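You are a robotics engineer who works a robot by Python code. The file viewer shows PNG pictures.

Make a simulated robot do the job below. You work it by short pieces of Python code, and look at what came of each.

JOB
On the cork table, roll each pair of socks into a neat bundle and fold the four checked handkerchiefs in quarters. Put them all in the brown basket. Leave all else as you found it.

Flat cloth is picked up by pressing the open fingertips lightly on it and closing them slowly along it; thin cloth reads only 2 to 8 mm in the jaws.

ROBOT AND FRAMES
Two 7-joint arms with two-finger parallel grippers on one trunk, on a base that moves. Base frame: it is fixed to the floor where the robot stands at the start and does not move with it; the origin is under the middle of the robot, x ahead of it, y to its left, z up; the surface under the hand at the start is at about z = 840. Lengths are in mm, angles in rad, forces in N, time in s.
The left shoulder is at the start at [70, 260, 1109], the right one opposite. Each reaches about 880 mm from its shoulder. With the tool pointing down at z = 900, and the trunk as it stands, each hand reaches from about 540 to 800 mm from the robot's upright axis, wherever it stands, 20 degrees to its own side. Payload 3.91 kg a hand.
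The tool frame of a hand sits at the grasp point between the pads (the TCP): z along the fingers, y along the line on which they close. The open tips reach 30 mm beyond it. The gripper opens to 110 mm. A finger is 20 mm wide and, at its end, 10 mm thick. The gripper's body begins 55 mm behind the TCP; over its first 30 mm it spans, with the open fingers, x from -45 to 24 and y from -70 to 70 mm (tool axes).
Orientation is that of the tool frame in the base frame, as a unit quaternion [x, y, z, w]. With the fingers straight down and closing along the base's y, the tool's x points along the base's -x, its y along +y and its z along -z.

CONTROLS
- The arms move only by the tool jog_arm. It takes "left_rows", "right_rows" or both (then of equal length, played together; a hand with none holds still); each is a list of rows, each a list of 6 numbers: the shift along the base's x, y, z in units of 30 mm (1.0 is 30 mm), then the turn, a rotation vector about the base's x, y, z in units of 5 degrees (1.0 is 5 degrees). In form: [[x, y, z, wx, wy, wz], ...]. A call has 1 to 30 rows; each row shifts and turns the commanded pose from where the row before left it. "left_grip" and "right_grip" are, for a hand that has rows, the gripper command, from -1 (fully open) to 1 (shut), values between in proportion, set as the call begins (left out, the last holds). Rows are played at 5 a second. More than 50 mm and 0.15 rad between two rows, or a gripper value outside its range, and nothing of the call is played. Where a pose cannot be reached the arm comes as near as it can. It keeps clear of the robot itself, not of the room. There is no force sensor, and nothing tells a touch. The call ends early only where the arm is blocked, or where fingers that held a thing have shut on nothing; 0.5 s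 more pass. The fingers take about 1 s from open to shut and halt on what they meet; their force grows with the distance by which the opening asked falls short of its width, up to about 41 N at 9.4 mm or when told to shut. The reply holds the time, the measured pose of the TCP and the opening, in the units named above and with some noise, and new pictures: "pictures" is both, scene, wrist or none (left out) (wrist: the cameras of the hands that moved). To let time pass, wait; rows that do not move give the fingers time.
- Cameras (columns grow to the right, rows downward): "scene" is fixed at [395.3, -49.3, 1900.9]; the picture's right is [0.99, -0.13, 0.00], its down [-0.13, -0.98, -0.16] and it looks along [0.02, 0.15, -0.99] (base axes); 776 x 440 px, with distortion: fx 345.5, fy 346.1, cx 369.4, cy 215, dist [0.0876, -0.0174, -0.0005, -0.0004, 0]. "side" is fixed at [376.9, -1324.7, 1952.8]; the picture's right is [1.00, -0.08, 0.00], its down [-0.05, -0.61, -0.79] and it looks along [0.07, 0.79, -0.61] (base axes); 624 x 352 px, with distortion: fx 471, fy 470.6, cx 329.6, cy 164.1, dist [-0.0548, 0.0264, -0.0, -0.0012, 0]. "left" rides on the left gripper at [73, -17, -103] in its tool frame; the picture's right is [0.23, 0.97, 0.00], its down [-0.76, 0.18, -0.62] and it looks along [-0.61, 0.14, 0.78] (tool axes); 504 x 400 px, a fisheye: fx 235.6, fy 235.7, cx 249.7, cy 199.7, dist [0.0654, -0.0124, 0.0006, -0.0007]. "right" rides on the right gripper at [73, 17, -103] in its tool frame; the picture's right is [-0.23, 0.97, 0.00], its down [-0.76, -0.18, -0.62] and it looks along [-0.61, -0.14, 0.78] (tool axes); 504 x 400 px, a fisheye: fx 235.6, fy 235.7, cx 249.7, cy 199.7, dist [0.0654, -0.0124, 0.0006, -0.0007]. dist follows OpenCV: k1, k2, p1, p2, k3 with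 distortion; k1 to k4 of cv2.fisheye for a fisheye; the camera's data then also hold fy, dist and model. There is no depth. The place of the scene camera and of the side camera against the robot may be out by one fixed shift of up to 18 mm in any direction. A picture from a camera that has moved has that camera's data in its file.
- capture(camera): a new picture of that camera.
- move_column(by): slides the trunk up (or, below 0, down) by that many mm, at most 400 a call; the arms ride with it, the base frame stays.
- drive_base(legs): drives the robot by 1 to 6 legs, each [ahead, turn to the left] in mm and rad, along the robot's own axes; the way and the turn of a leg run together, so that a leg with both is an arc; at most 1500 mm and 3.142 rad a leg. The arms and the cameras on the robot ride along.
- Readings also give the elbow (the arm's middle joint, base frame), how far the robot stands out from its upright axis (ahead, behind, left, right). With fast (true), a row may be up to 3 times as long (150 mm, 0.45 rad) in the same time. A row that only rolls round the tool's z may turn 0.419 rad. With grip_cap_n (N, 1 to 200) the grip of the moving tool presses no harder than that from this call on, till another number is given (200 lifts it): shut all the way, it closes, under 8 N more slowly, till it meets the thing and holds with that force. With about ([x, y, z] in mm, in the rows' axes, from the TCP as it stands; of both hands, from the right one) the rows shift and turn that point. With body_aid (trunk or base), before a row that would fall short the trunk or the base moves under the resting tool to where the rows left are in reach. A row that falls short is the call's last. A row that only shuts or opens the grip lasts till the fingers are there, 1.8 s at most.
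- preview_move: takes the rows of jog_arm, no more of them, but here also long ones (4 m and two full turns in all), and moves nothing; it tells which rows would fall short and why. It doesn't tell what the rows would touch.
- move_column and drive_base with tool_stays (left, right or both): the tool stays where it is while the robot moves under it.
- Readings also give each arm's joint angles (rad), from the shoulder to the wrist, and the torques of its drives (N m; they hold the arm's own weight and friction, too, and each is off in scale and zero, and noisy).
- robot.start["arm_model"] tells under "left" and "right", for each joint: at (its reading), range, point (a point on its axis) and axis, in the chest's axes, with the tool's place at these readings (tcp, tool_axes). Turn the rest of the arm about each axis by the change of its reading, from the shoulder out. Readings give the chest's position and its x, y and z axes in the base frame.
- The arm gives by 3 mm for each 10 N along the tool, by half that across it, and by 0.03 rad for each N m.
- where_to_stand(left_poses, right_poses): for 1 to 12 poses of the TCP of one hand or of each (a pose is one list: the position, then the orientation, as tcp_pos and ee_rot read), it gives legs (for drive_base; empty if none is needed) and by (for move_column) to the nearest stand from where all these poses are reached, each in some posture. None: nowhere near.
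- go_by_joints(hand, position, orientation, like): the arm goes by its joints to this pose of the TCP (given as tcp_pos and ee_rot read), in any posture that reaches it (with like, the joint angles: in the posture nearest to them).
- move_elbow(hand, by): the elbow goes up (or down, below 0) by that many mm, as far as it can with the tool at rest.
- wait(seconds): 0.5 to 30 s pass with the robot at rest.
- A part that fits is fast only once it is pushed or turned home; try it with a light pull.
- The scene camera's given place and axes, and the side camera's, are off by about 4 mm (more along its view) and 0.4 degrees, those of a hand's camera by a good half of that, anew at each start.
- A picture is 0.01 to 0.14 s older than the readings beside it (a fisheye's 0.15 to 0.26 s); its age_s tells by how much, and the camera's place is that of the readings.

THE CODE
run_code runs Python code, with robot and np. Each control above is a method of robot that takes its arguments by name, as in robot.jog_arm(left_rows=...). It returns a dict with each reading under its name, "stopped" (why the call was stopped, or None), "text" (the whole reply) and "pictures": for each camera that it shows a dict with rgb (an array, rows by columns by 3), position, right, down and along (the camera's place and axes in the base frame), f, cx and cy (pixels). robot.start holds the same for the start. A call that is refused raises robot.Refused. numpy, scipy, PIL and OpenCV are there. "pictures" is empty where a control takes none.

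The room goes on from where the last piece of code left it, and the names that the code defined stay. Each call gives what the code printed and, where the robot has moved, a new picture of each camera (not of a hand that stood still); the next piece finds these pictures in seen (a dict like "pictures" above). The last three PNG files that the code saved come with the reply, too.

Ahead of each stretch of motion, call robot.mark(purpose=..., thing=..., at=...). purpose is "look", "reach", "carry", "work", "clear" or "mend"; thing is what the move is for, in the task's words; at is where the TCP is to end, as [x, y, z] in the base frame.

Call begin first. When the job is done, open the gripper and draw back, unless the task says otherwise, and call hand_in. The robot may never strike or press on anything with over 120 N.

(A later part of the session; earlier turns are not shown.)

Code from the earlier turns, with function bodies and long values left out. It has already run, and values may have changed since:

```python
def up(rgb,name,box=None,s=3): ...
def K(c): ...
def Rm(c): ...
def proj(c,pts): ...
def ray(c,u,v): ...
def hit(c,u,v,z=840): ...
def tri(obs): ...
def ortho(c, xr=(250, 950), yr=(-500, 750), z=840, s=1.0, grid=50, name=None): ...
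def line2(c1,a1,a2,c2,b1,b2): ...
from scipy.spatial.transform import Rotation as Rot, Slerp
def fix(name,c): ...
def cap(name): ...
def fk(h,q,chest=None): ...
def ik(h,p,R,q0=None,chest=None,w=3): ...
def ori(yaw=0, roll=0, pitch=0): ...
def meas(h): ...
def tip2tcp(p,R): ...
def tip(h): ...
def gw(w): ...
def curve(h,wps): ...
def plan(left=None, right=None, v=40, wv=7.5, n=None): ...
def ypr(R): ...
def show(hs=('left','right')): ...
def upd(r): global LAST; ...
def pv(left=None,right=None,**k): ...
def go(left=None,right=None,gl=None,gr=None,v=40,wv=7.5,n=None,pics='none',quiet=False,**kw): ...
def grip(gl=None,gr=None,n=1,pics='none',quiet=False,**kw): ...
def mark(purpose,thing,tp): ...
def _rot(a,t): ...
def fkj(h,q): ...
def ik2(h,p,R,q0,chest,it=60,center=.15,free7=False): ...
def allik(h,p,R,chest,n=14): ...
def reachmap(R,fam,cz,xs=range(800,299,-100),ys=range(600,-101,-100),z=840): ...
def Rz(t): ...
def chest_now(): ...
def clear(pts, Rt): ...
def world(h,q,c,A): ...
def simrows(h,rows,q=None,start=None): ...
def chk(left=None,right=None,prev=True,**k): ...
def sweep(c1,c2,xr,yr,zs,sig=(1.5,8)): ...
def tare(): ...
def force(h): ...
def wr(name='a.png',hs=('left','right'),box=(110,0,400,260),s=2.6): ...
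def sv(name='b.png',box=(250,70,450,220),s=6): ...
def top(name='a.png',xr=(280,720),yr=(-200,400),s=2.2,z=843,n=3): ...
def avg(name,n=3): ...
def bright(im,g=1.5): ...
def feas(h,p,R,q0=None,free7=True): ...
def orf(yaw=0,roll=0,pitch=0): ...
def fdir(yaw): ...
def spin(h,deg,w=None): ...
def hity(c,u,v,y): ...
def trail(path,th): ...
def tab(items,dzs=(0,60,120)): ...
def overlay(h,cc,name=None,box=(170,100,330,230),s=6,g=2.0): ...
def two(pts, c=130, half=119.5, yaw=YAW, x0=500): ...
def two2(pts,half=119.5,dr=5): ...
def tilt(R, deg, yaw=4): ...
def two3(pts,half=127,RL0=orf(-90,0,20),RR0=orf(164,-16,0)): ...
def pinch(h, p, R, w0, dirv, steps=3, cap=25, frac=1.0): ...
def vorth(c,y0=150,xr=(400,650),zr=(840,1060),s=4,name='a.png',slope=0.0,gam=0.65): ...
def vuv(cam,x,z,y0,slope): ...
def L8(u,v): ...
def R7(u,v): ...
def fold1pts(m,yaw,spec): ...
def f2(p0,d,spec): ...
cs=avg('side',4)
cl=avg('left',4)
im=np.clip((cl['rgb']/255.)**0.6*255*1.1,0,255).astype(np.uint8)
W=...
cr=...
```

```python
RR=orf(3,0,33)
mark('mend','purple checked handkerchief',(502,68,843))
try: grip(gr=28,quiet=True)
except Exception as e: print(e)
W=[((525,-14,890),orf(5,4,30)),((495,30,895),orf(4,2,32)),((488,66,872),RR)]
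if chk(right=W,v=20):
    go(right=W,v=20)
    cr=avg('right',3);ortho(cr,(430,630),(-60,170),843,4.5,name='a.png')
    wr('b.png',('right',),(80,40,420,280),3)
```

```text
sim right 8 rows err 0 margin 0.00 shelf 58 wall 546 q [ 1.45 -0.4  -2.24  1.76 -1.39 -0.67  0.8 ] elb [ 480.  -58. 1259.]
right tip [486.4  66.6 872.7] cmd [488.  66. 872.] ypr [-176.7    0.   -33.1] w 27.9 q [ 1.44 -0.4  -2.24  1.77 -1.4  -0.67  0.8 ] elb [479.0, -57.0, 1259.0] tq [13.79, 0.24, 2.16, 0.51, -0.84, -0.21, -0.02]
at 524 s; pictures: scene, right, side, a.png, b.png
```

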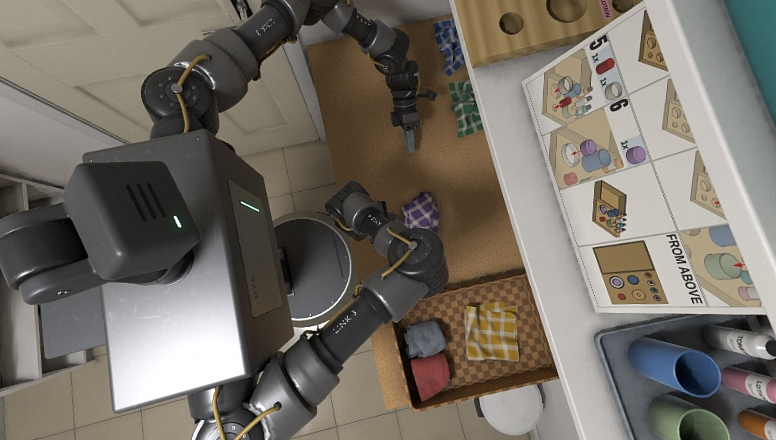

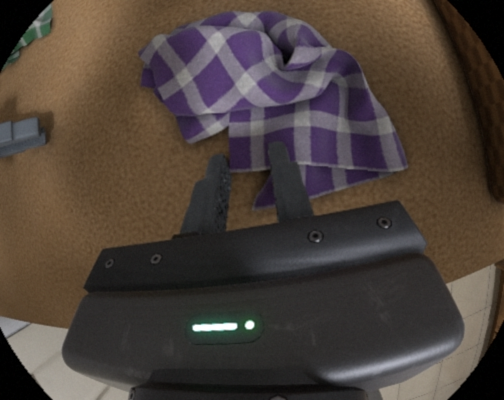

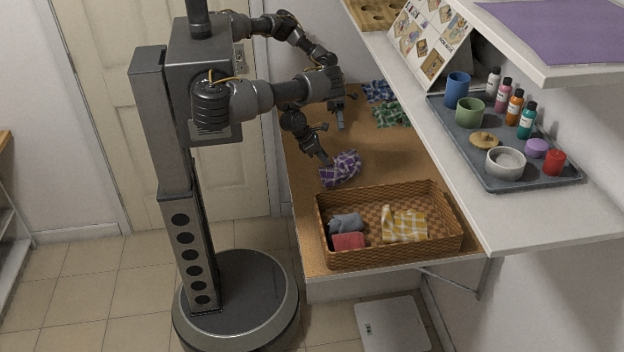

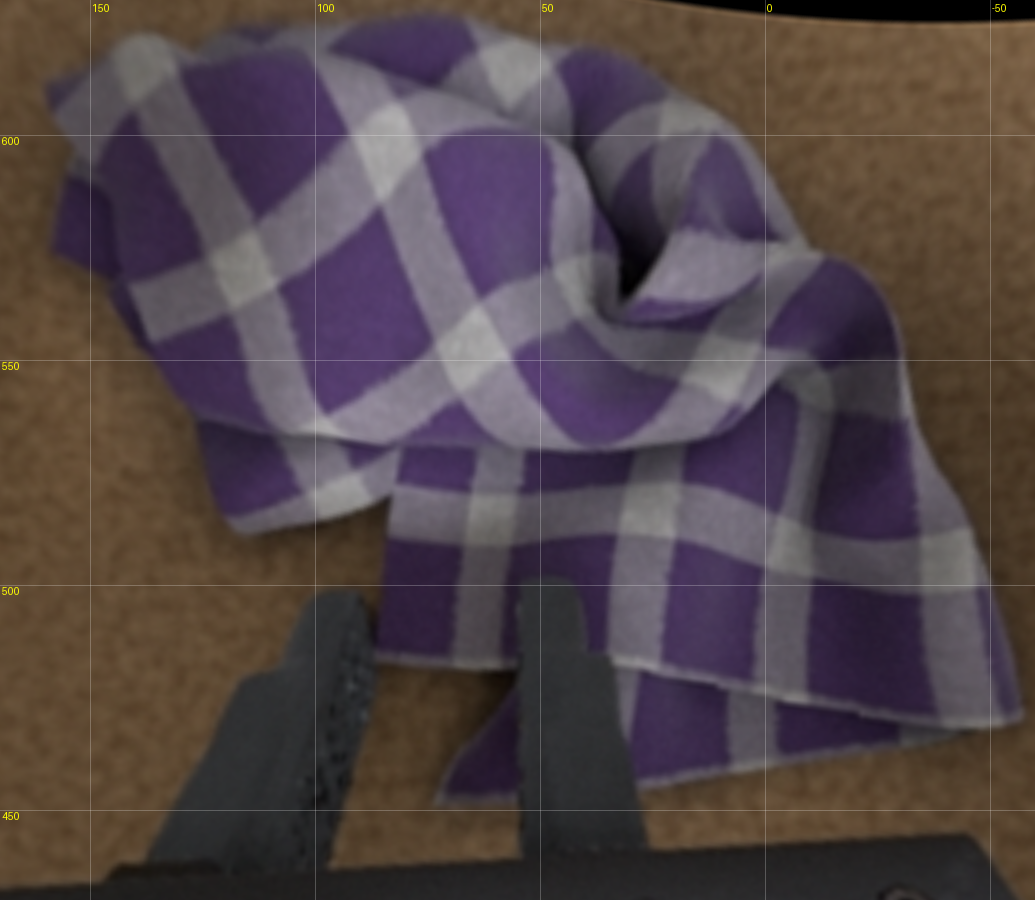

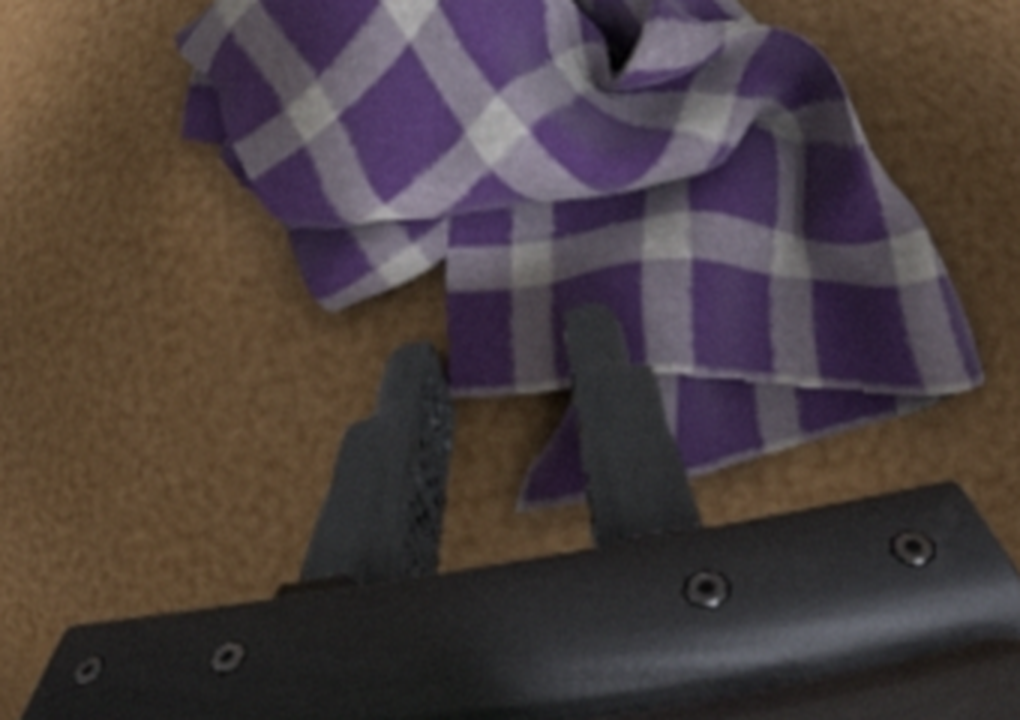

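```python
RR=orf(7,1,32)
W=[((497,72,855),RR),((503,73,843),RR)]
if chk(right=W,v=14):
    go(right=W,v=14)
    wr('a.png',('right',),(150,60,350,240),4)
    grip(gr=0,grip_cap_n=24)
    wr('b.png',('right',),(150,60,350,240),4)
```

```text
sim right 4 rows err 0 margin 0.02 shelf 95 wall 545 q [ 1.38 -0.32 -2.24  1.68 -1.25 -0.75  0.53] elb [ 490.  -84. 1235.]
right tip [500.4  72.2 846.6] cmd [503.  73. 843.] ypr [-172.8   -0.5  -32.6] w 28.0 q [ 1.37 -0.32 -2.22  1.69 -1.29 -0.76  0.55] elb [489.0, -84.0, 1233.0] tq [12.3, -0.97, 1.59, 1.03, -0.13, 0.17, 0.12]
right tip [501.   72.9 846.2] cmd [503.  73. 843.] ypr [-172.6   -0.8  -32.3] w 0.1 q [ 1.38 -0.31 -2.22  1.69 -1.28 -0.76  0.54] elb [490.0, -86.0, 1233.0] tq [11.7, -0.67, 1.04, 0.89, -0.16, 0.35, -0.02]
at 530 s; pictures: scene, right, side, a.png, b.png
```

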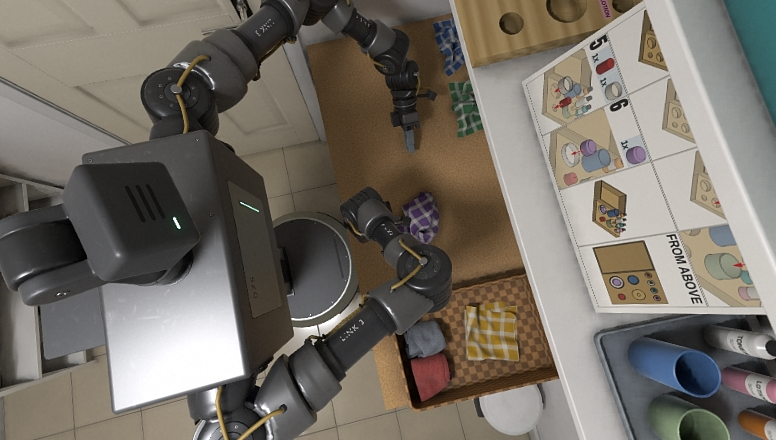

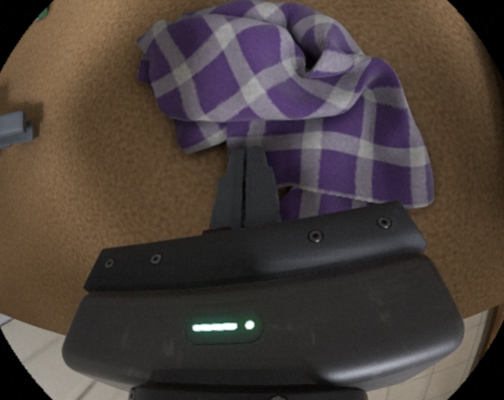

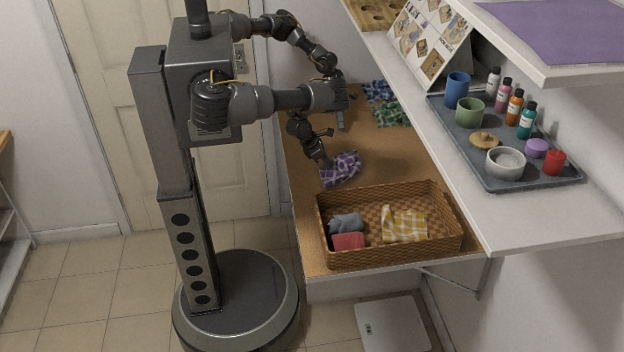

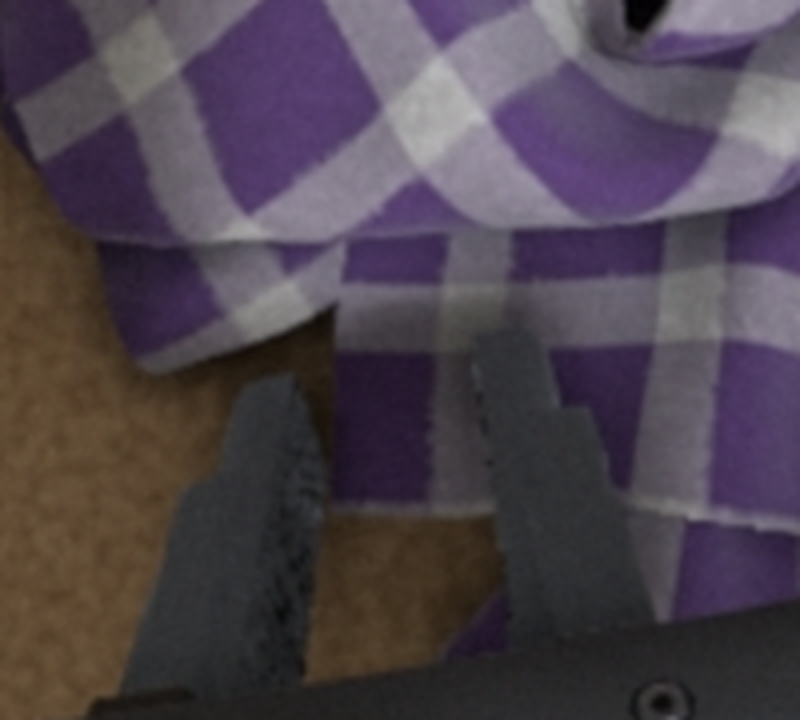

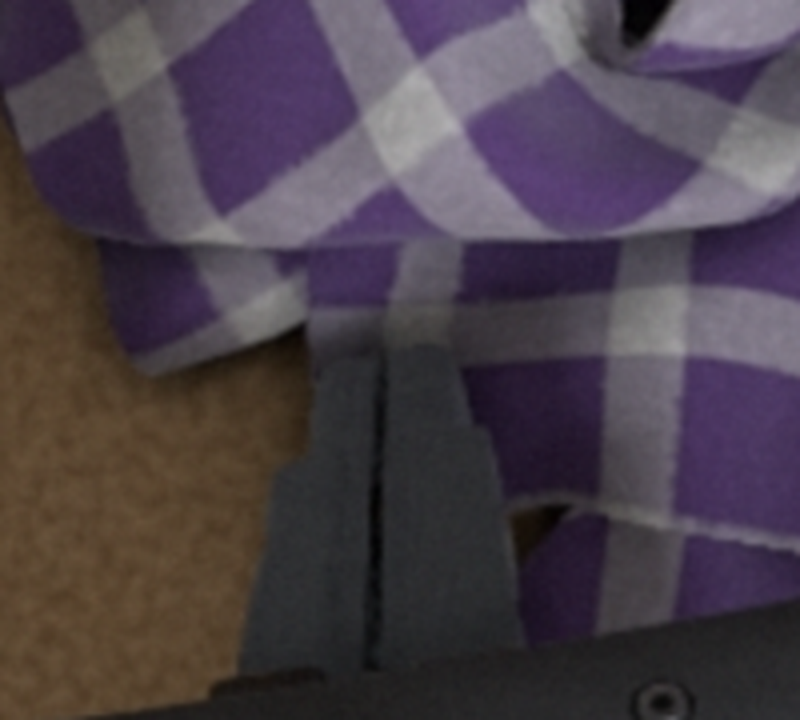

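```python
RR=orf(9,-1.5,31)
W=[((500,74,858),orf(8,0,32)),((500,78,856),RR)]
if chk(right=W+[((501,78,842.5),RR)],v=10):
    go(right=W[:1],v=12,quiet=True)
    go(right=W[1:],gr=34,n=3)
    cr=avg('right',3);ortho(cr,(450,570),(20,140),842,7,name='a.png')
```

```text
sim right 5 rows err 0 margin 0.08 shelf 94 wall 538 q [ 1.36 -0.32 -2.19  1.64 -1.29 -0.73  0.45] elb [ 487.  -85. 1227.]
right tip [498.2  78.4 856.3] cmd [500.  78. 856.] ypr [-170.8    1.7  -30.9] w 34.0 q [ 1.4  -0.34 -2.2   1.69 -1.31 -0.7   0.51] elb [488.0, -78.0, 1242.0] tq [14.05, -1.06, 2.11, 0.91, -0.82, -0.24, 0.05]
at 532 s; pictures: scene, right, side, a.png
```

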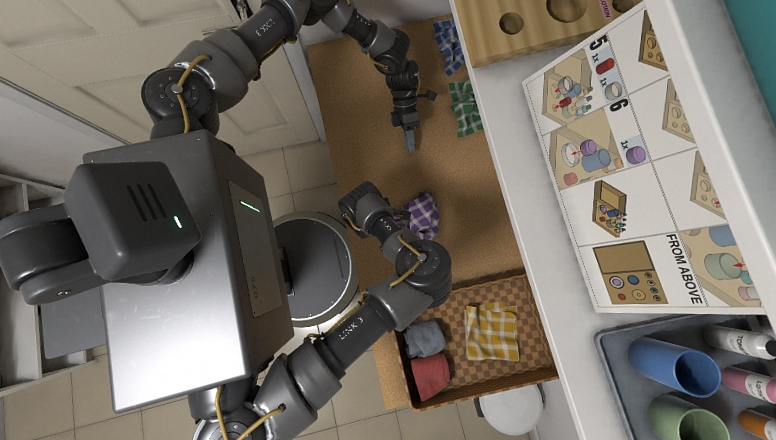

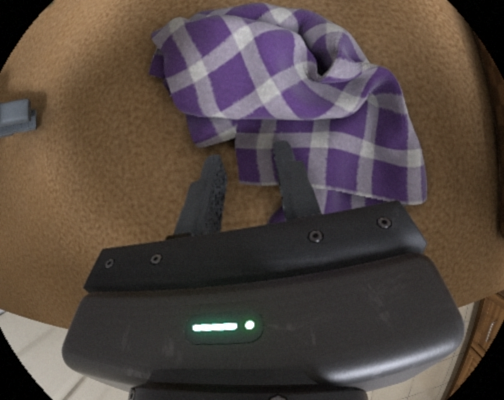

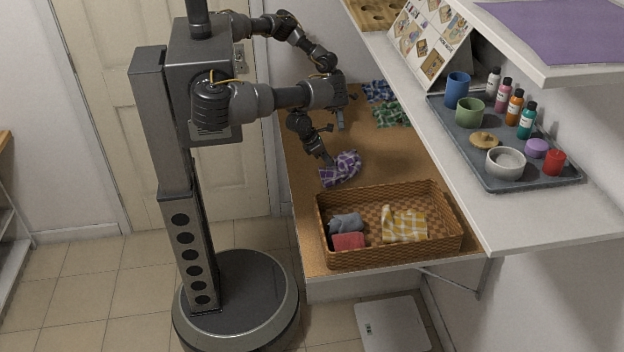

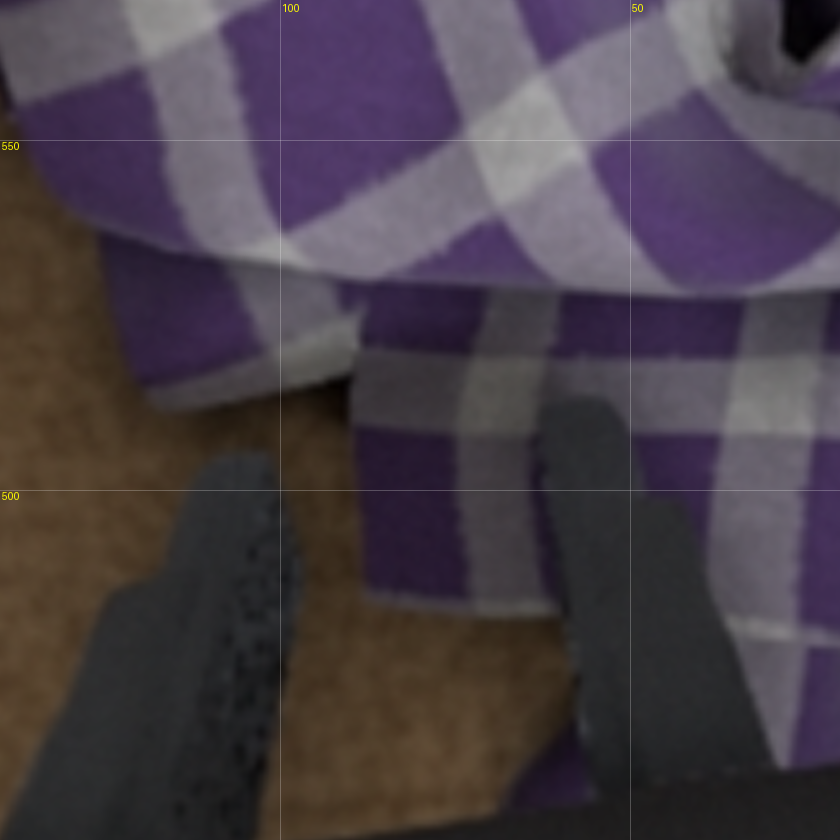

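```python
p=(503,76,842.5)
go(right=[(p,RR)],v=8)
q=pinch('right',p,RR,34,(0.156,-0.988),frac=0.8);print(q)
wr('a.png',('right',),(150,60,350,240),4)
```

```text
right tip [501.   76.5 845.6] cmd [503.   76.  842.5] ypr [-170.8    1.7  -31.1] w 33.9 q [ 1.38 -0.33 -2.21  1.66 -1.28 -0.72  0.48] elb [488.0, -81.0, 1234.0] tq [11.68, -0.31, 1.36, 0.35, -0.39, 0.32, 0.0]
right tip [503.2  65.  846.1] cmd [505.1  62.6 842.5] ypr [-170.8    1.5  -31.3] w 2.8 q [ 1.38 -0.3  -2.22  1.7  -1.28 -0.74  0.48] elb [493.0, -91.0, 1235.0] tq [12.01, 1.48, 0.34, 1.27, -0.75, 0.69, 0.01]
[505.1216  62.5632 842.5   ]
at 536 s; pictures: scene, right, side, a.png
```

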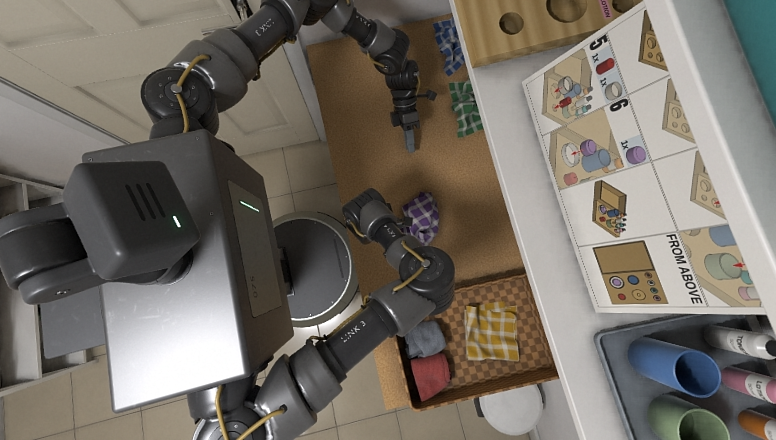

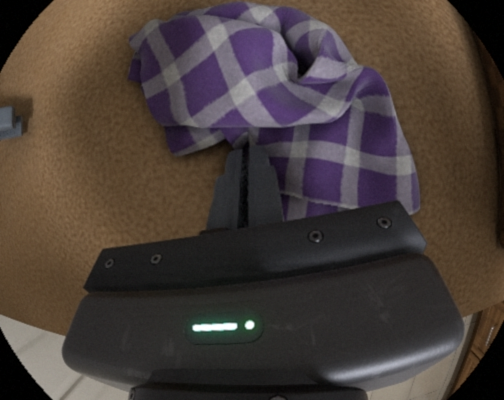

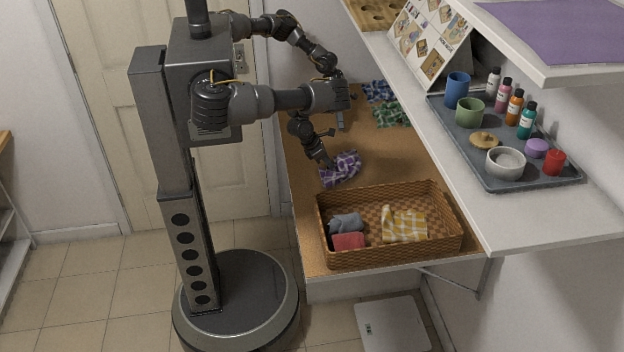

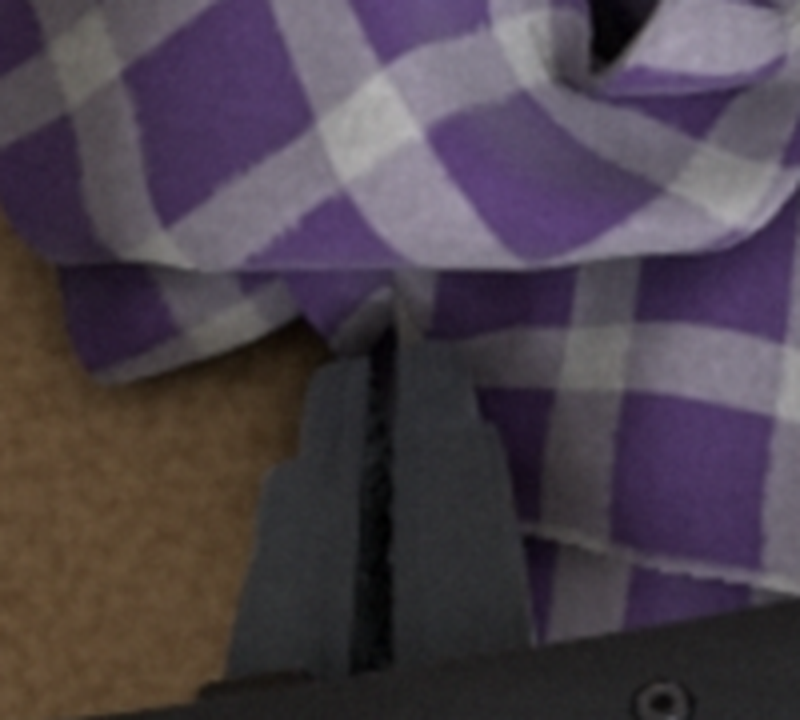

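```python
Rr=[((500,55,885),orf(8,2,31)),((492,0,955),orf(6,8,30)),((488,-95,985),orf(4,12,28))]
L=[((545,270,885),orf(5,-40,8)),((500,215,905),orf(2,-20,20)),((462,130,895),orf(0,-4,30))]
if chk(left=L,right=Rr,v=22):
    mark('mend','purple checked handkerchief',Rr[-1][0])
    go(left=L,right=Rr,gl=28,v=22)
    top('a.png',(380,680),(-150,220),3)
    wr('b.png',('left','right'),(60,0,460,300),1.9)
    cl=avg('left',3);ortho(cl,(400,620),(-80,170),842,4,name='c.png')
```

```text
sim left 12 rows err 0 margin 0.08 shelf 71 wall 51 q [ 1.46  0.03 -2.23  2.24 -1.38 -0.97  0.67] elb [ 483.  284. 1260.]
 sim right 12 rows err 0 margin 0.01 shelf 57 wall 556 q [ 1.77  0.13 -2.24  2.5  -1.22 -0.87  0.85] elb [ 539. -244. 1375.]
left tip [461.3 131.1 894.1] cmd [462. 130. 895.] ypr [-179.9    4.1  -30. ] w 28.6 q [ 1.49  0.   -2.27  2.26 -1.35 -0.96  0.7 ] elb [486.0, 274.0, 1268.0] tq [19.5, 0.36, 5.41, 2.73, -0.28, -0.53, -0.12]
right tip [486.4 -95.3 985.8] cmd [488. -95. 985.] ypr [-175.9  -11.8  -28.1] w 2.0 q [ 1.8   0.09 -2.28  2.52 -1.18 -0.87  0.88] elb [537.0, -232.0, 1385.0] tq [14.77, 1.37, 0.97, 1.77, -0.72, -0.16, 0.07]
at 539 s; pictures: scene, right, left, side, a.png, b.png, c.png
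```

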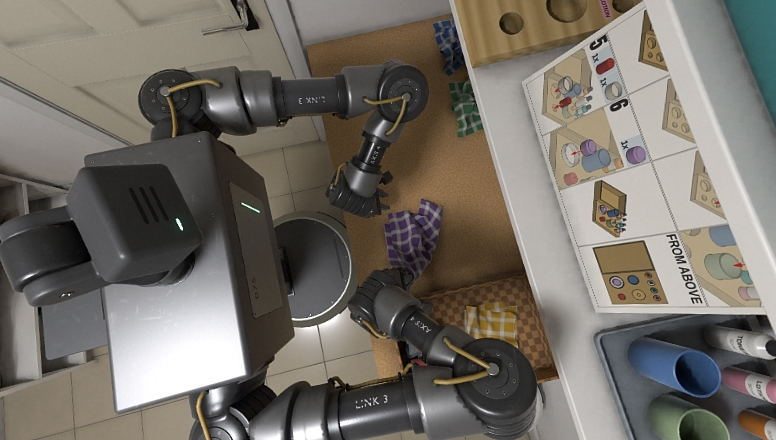

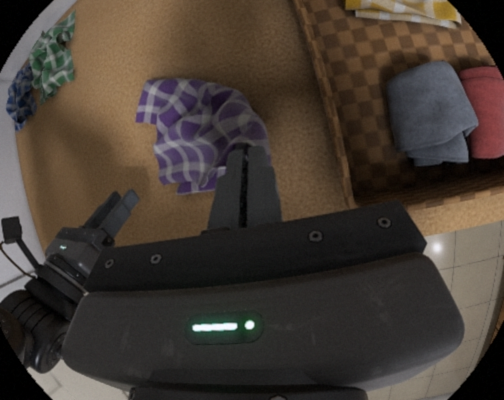

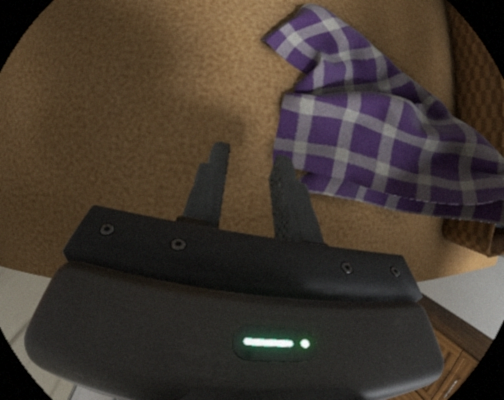

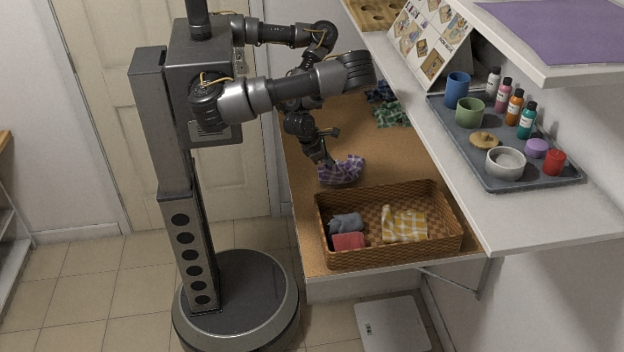

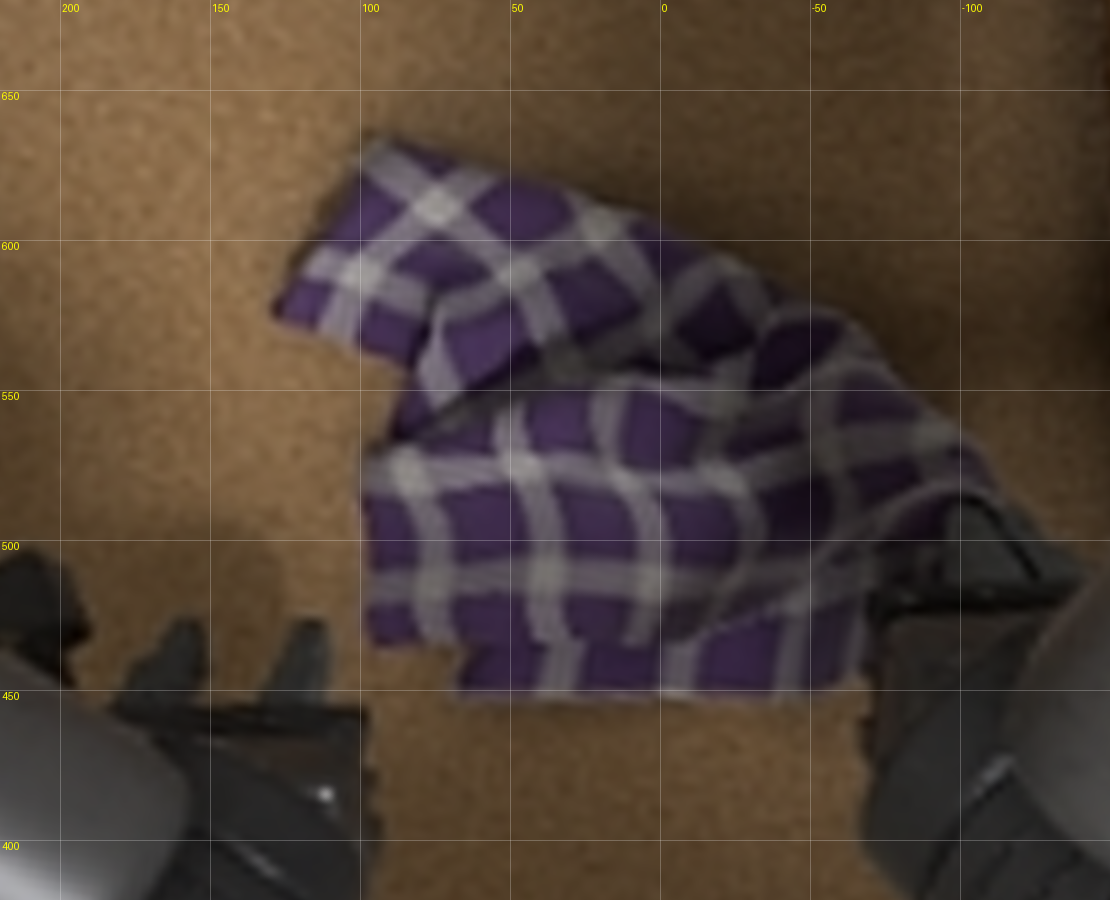

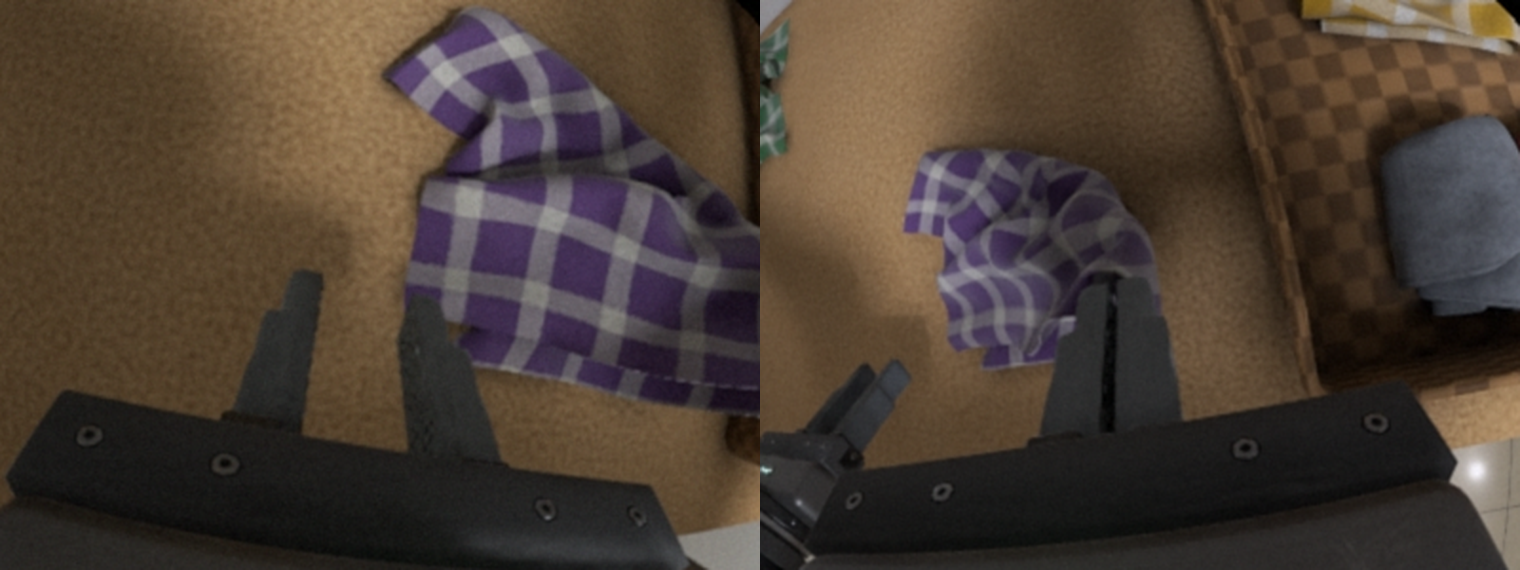

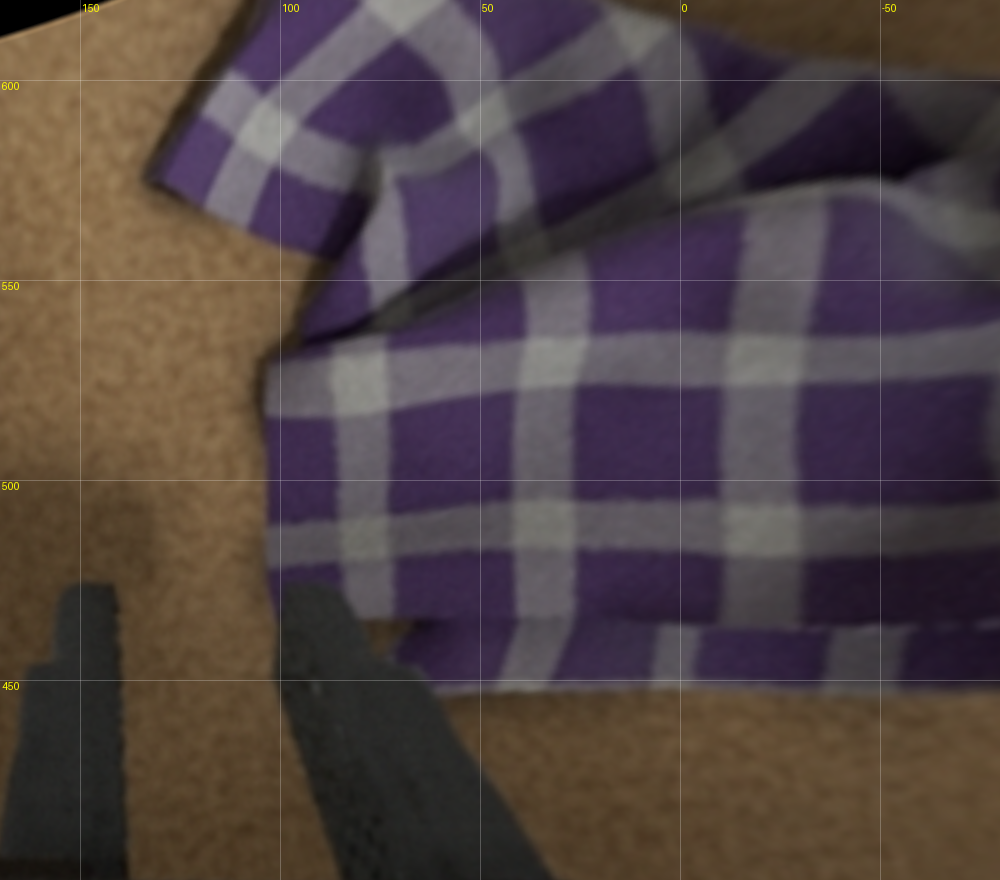

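```python
RL=orf(-3,-1,30)
p=(484,91,843)
W=[((472,97,866),RL),((480,91,852),RL),(p,RL)]
if chk(left=W,v=16):
    mark('mend','purple checked handkerchief',p)
    go(left=W,v=16)
    wr('a.png',('left',),(150,60,350,240),4)
```

```text
sim left 6 rows err 0 margin 0.13 shelf 70 wall 357 q [ 1.39 -0.04 -2.26  1.99 -1.17 -0.94  0.35] elb [ 480.  258. 1231.]
left tip [482.5  91.7 845.3] cmd [484.  91. 843.] ypr [176.8   1.3 -30.1] w 28.3 q [ 1.4  -0.03 -2.27  2.   -1.14 -0.94  0.34] elb [480.0, 259.0, 1235.0] tq [16.91, 0.08, 4.91, 1.83, 0.12, -0.31, 0.04]
at 541 s; pictures: scene, left, side, a.png
```

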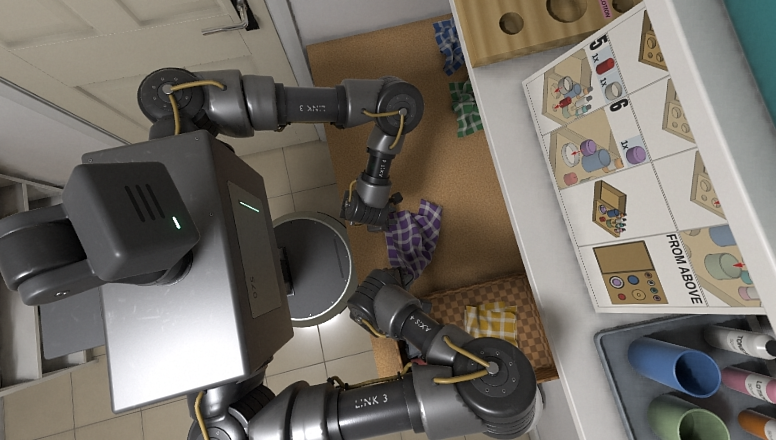

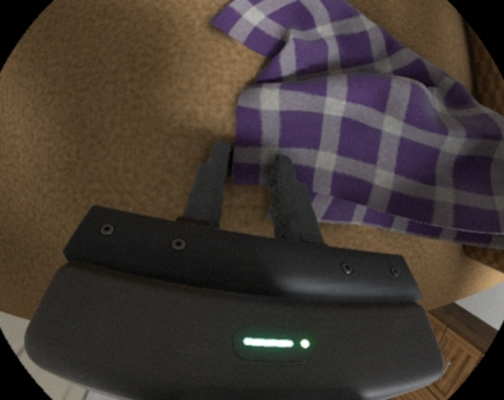

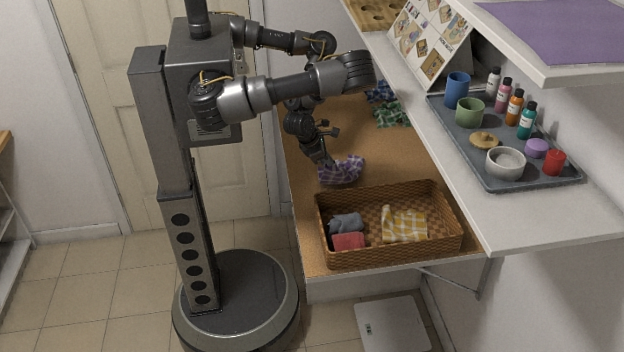

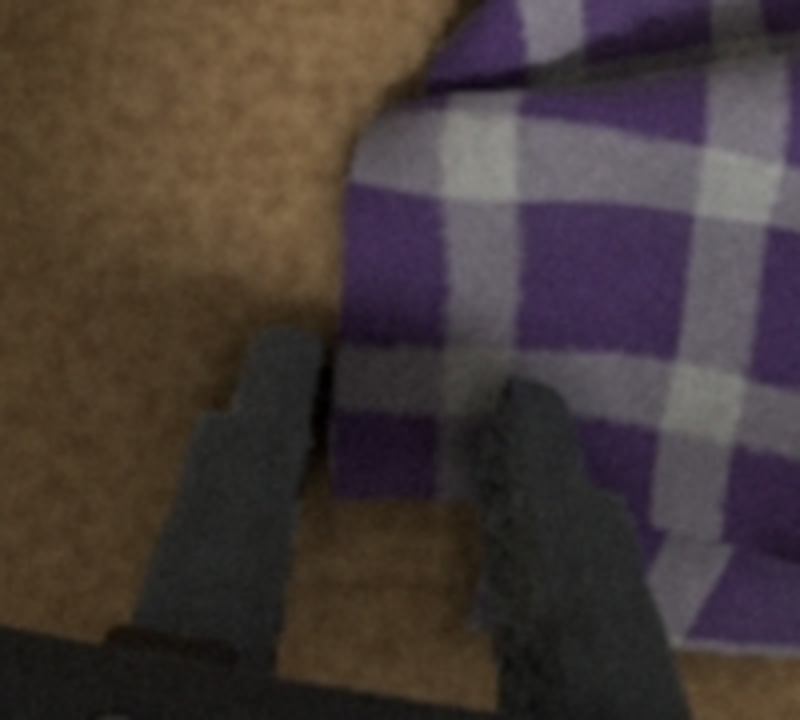

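```python
grip(gl=0,grip_cap_n=24)
def tw(R,a): return R@Rot.from_rotvec([0,0,-np.radians(a)]).as_matrix()
L=[((482,109,880),orf(-1,-3,28)),((470,176,980),orf(2,-9,18)),((458,233,1090),orf(4,-13,5)),((455,246,1135),orf(4.8,-14,-2))]
Rr=[((487,-95,1000),tw(orf(4,12,25),15)),((484,-50,1050),tw(orf(4,14,16),42)),((478,-3,1110),tw(orf(4.8,16,5),66)),((475,8,1135),tw(orf(4.8,16,-2),75))]
print(chk(left=L,right=Rr,v=26))
print(tw(orf(0,0,0),75)[:,0],orf(0,0,0)[:,0])
wr('a.png',('left',),(150,60,350,240),4)
```

```text
left tip [484.   90.  845.9] cmd [484.  91. 843.] ypr [176.7   1.3 -30.6] w 2.2 q [ 1.4  -0.04 -2.27  2.   -1.15 -0.95  0.35] elb [480.0, 258.0, 1235.0] tq [16.02, 0.53, 3.6, 2.06, -0.23, 0.17, -0.03]
 sim left 15 rows err 0 margin 0.12 shelf 62 wall 95 q [ 2.13  0.77 -1.97  2.26 -1.06  0.37 -0.06] elb [ 336.  522. 1466.]
 sim right 15 rows err 0 margin 0.01 shelf 59 wall 627 q [ 2.05  0.28 -1.84  2.13 -0.93  0.26 -0.94] elb [ 503. -303. 1484.]
True
[0.25881905 0.96592583 0.        ] [1. 0. 0.]
at 543 s; pictures: scene, left, side, a.png
```

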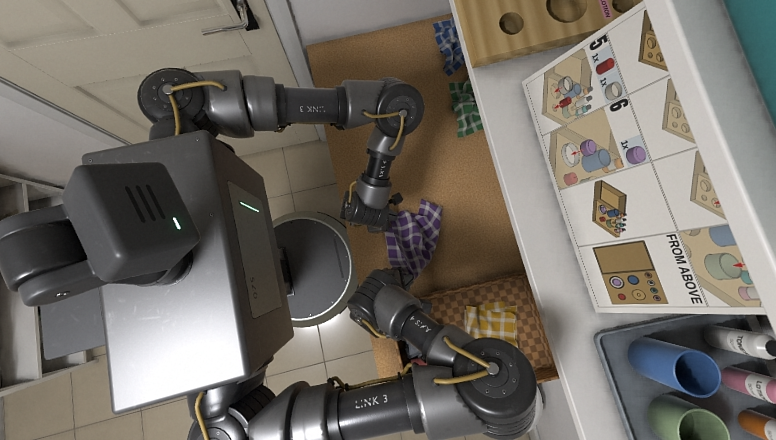

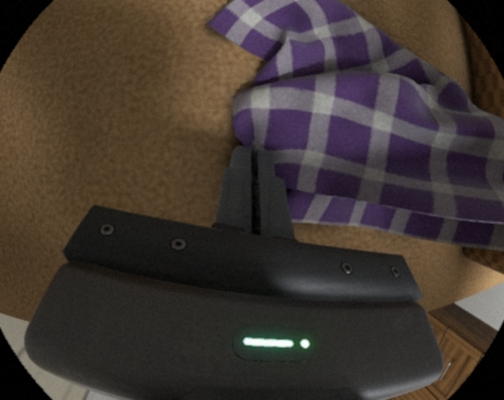

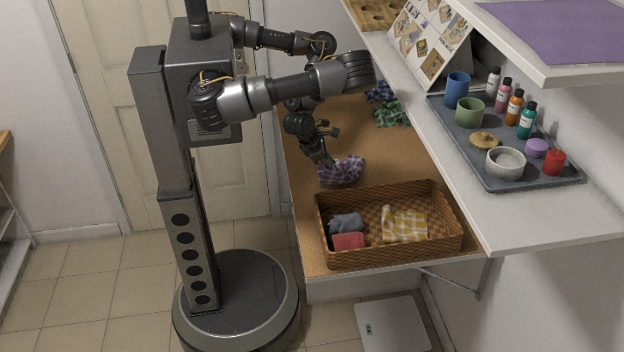

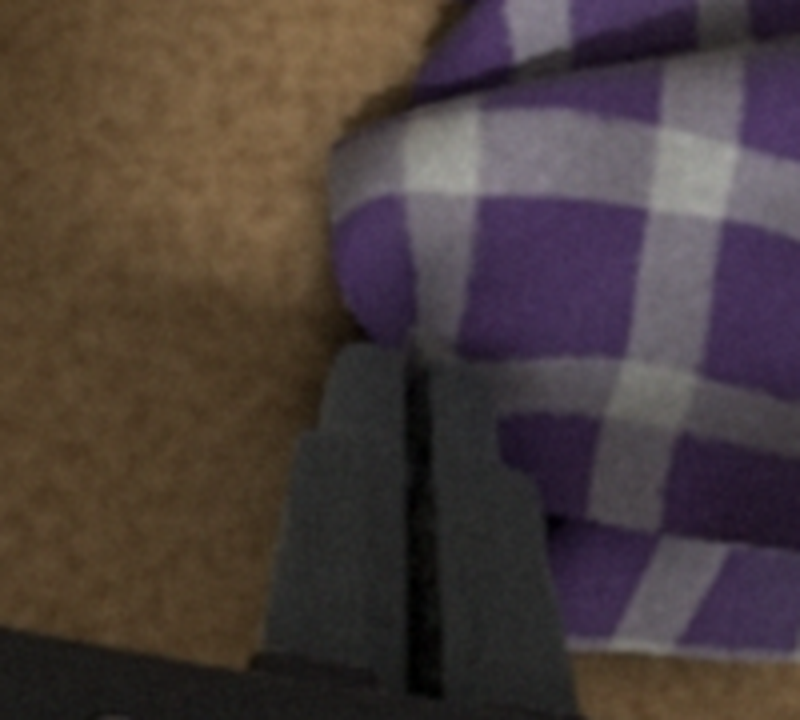

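```python
mark('mend','purple checked handkerchief',(465,127,1135))
go(left=L,right=Rr,v=26)
wr('a.png',('left','right'),(60,0,460,300),1.9)
sv('b.png',(250,50,410,200),6)
top('c.png',(380,640),(-60,400),2.2)
```

```text
left tip [ 454.   247.  1134.1] cmd [ 455.  246. 1135.] ypr [-175.2   14.1    2.1] w 2.0 q [ 2.13  0.77 -1.96  2.27 -1.07  0.36 -0.06] elb [336.0, 524.0, 1464.0] tq [17.11, -2.86, 7.27, -1.55, 0.62, -0.17, 0.03]
right tip [ 472.9    8.3 1135.7] cmd [ 475.    8. 1135.] ypr [-98.7  -5.9 -15.2] w 2.0 q [ 2.09  0.27 -1.9   2.14 -0.86  0.26 -0.92] elb [498.0, -300.0, 1497.0] tq [15.09, 2.03, 2.7, -3.59, 0.16, 0.03, 0.0]
at 549 s; pictures: scene, right, left, side, a.png, b.png, c.png
```

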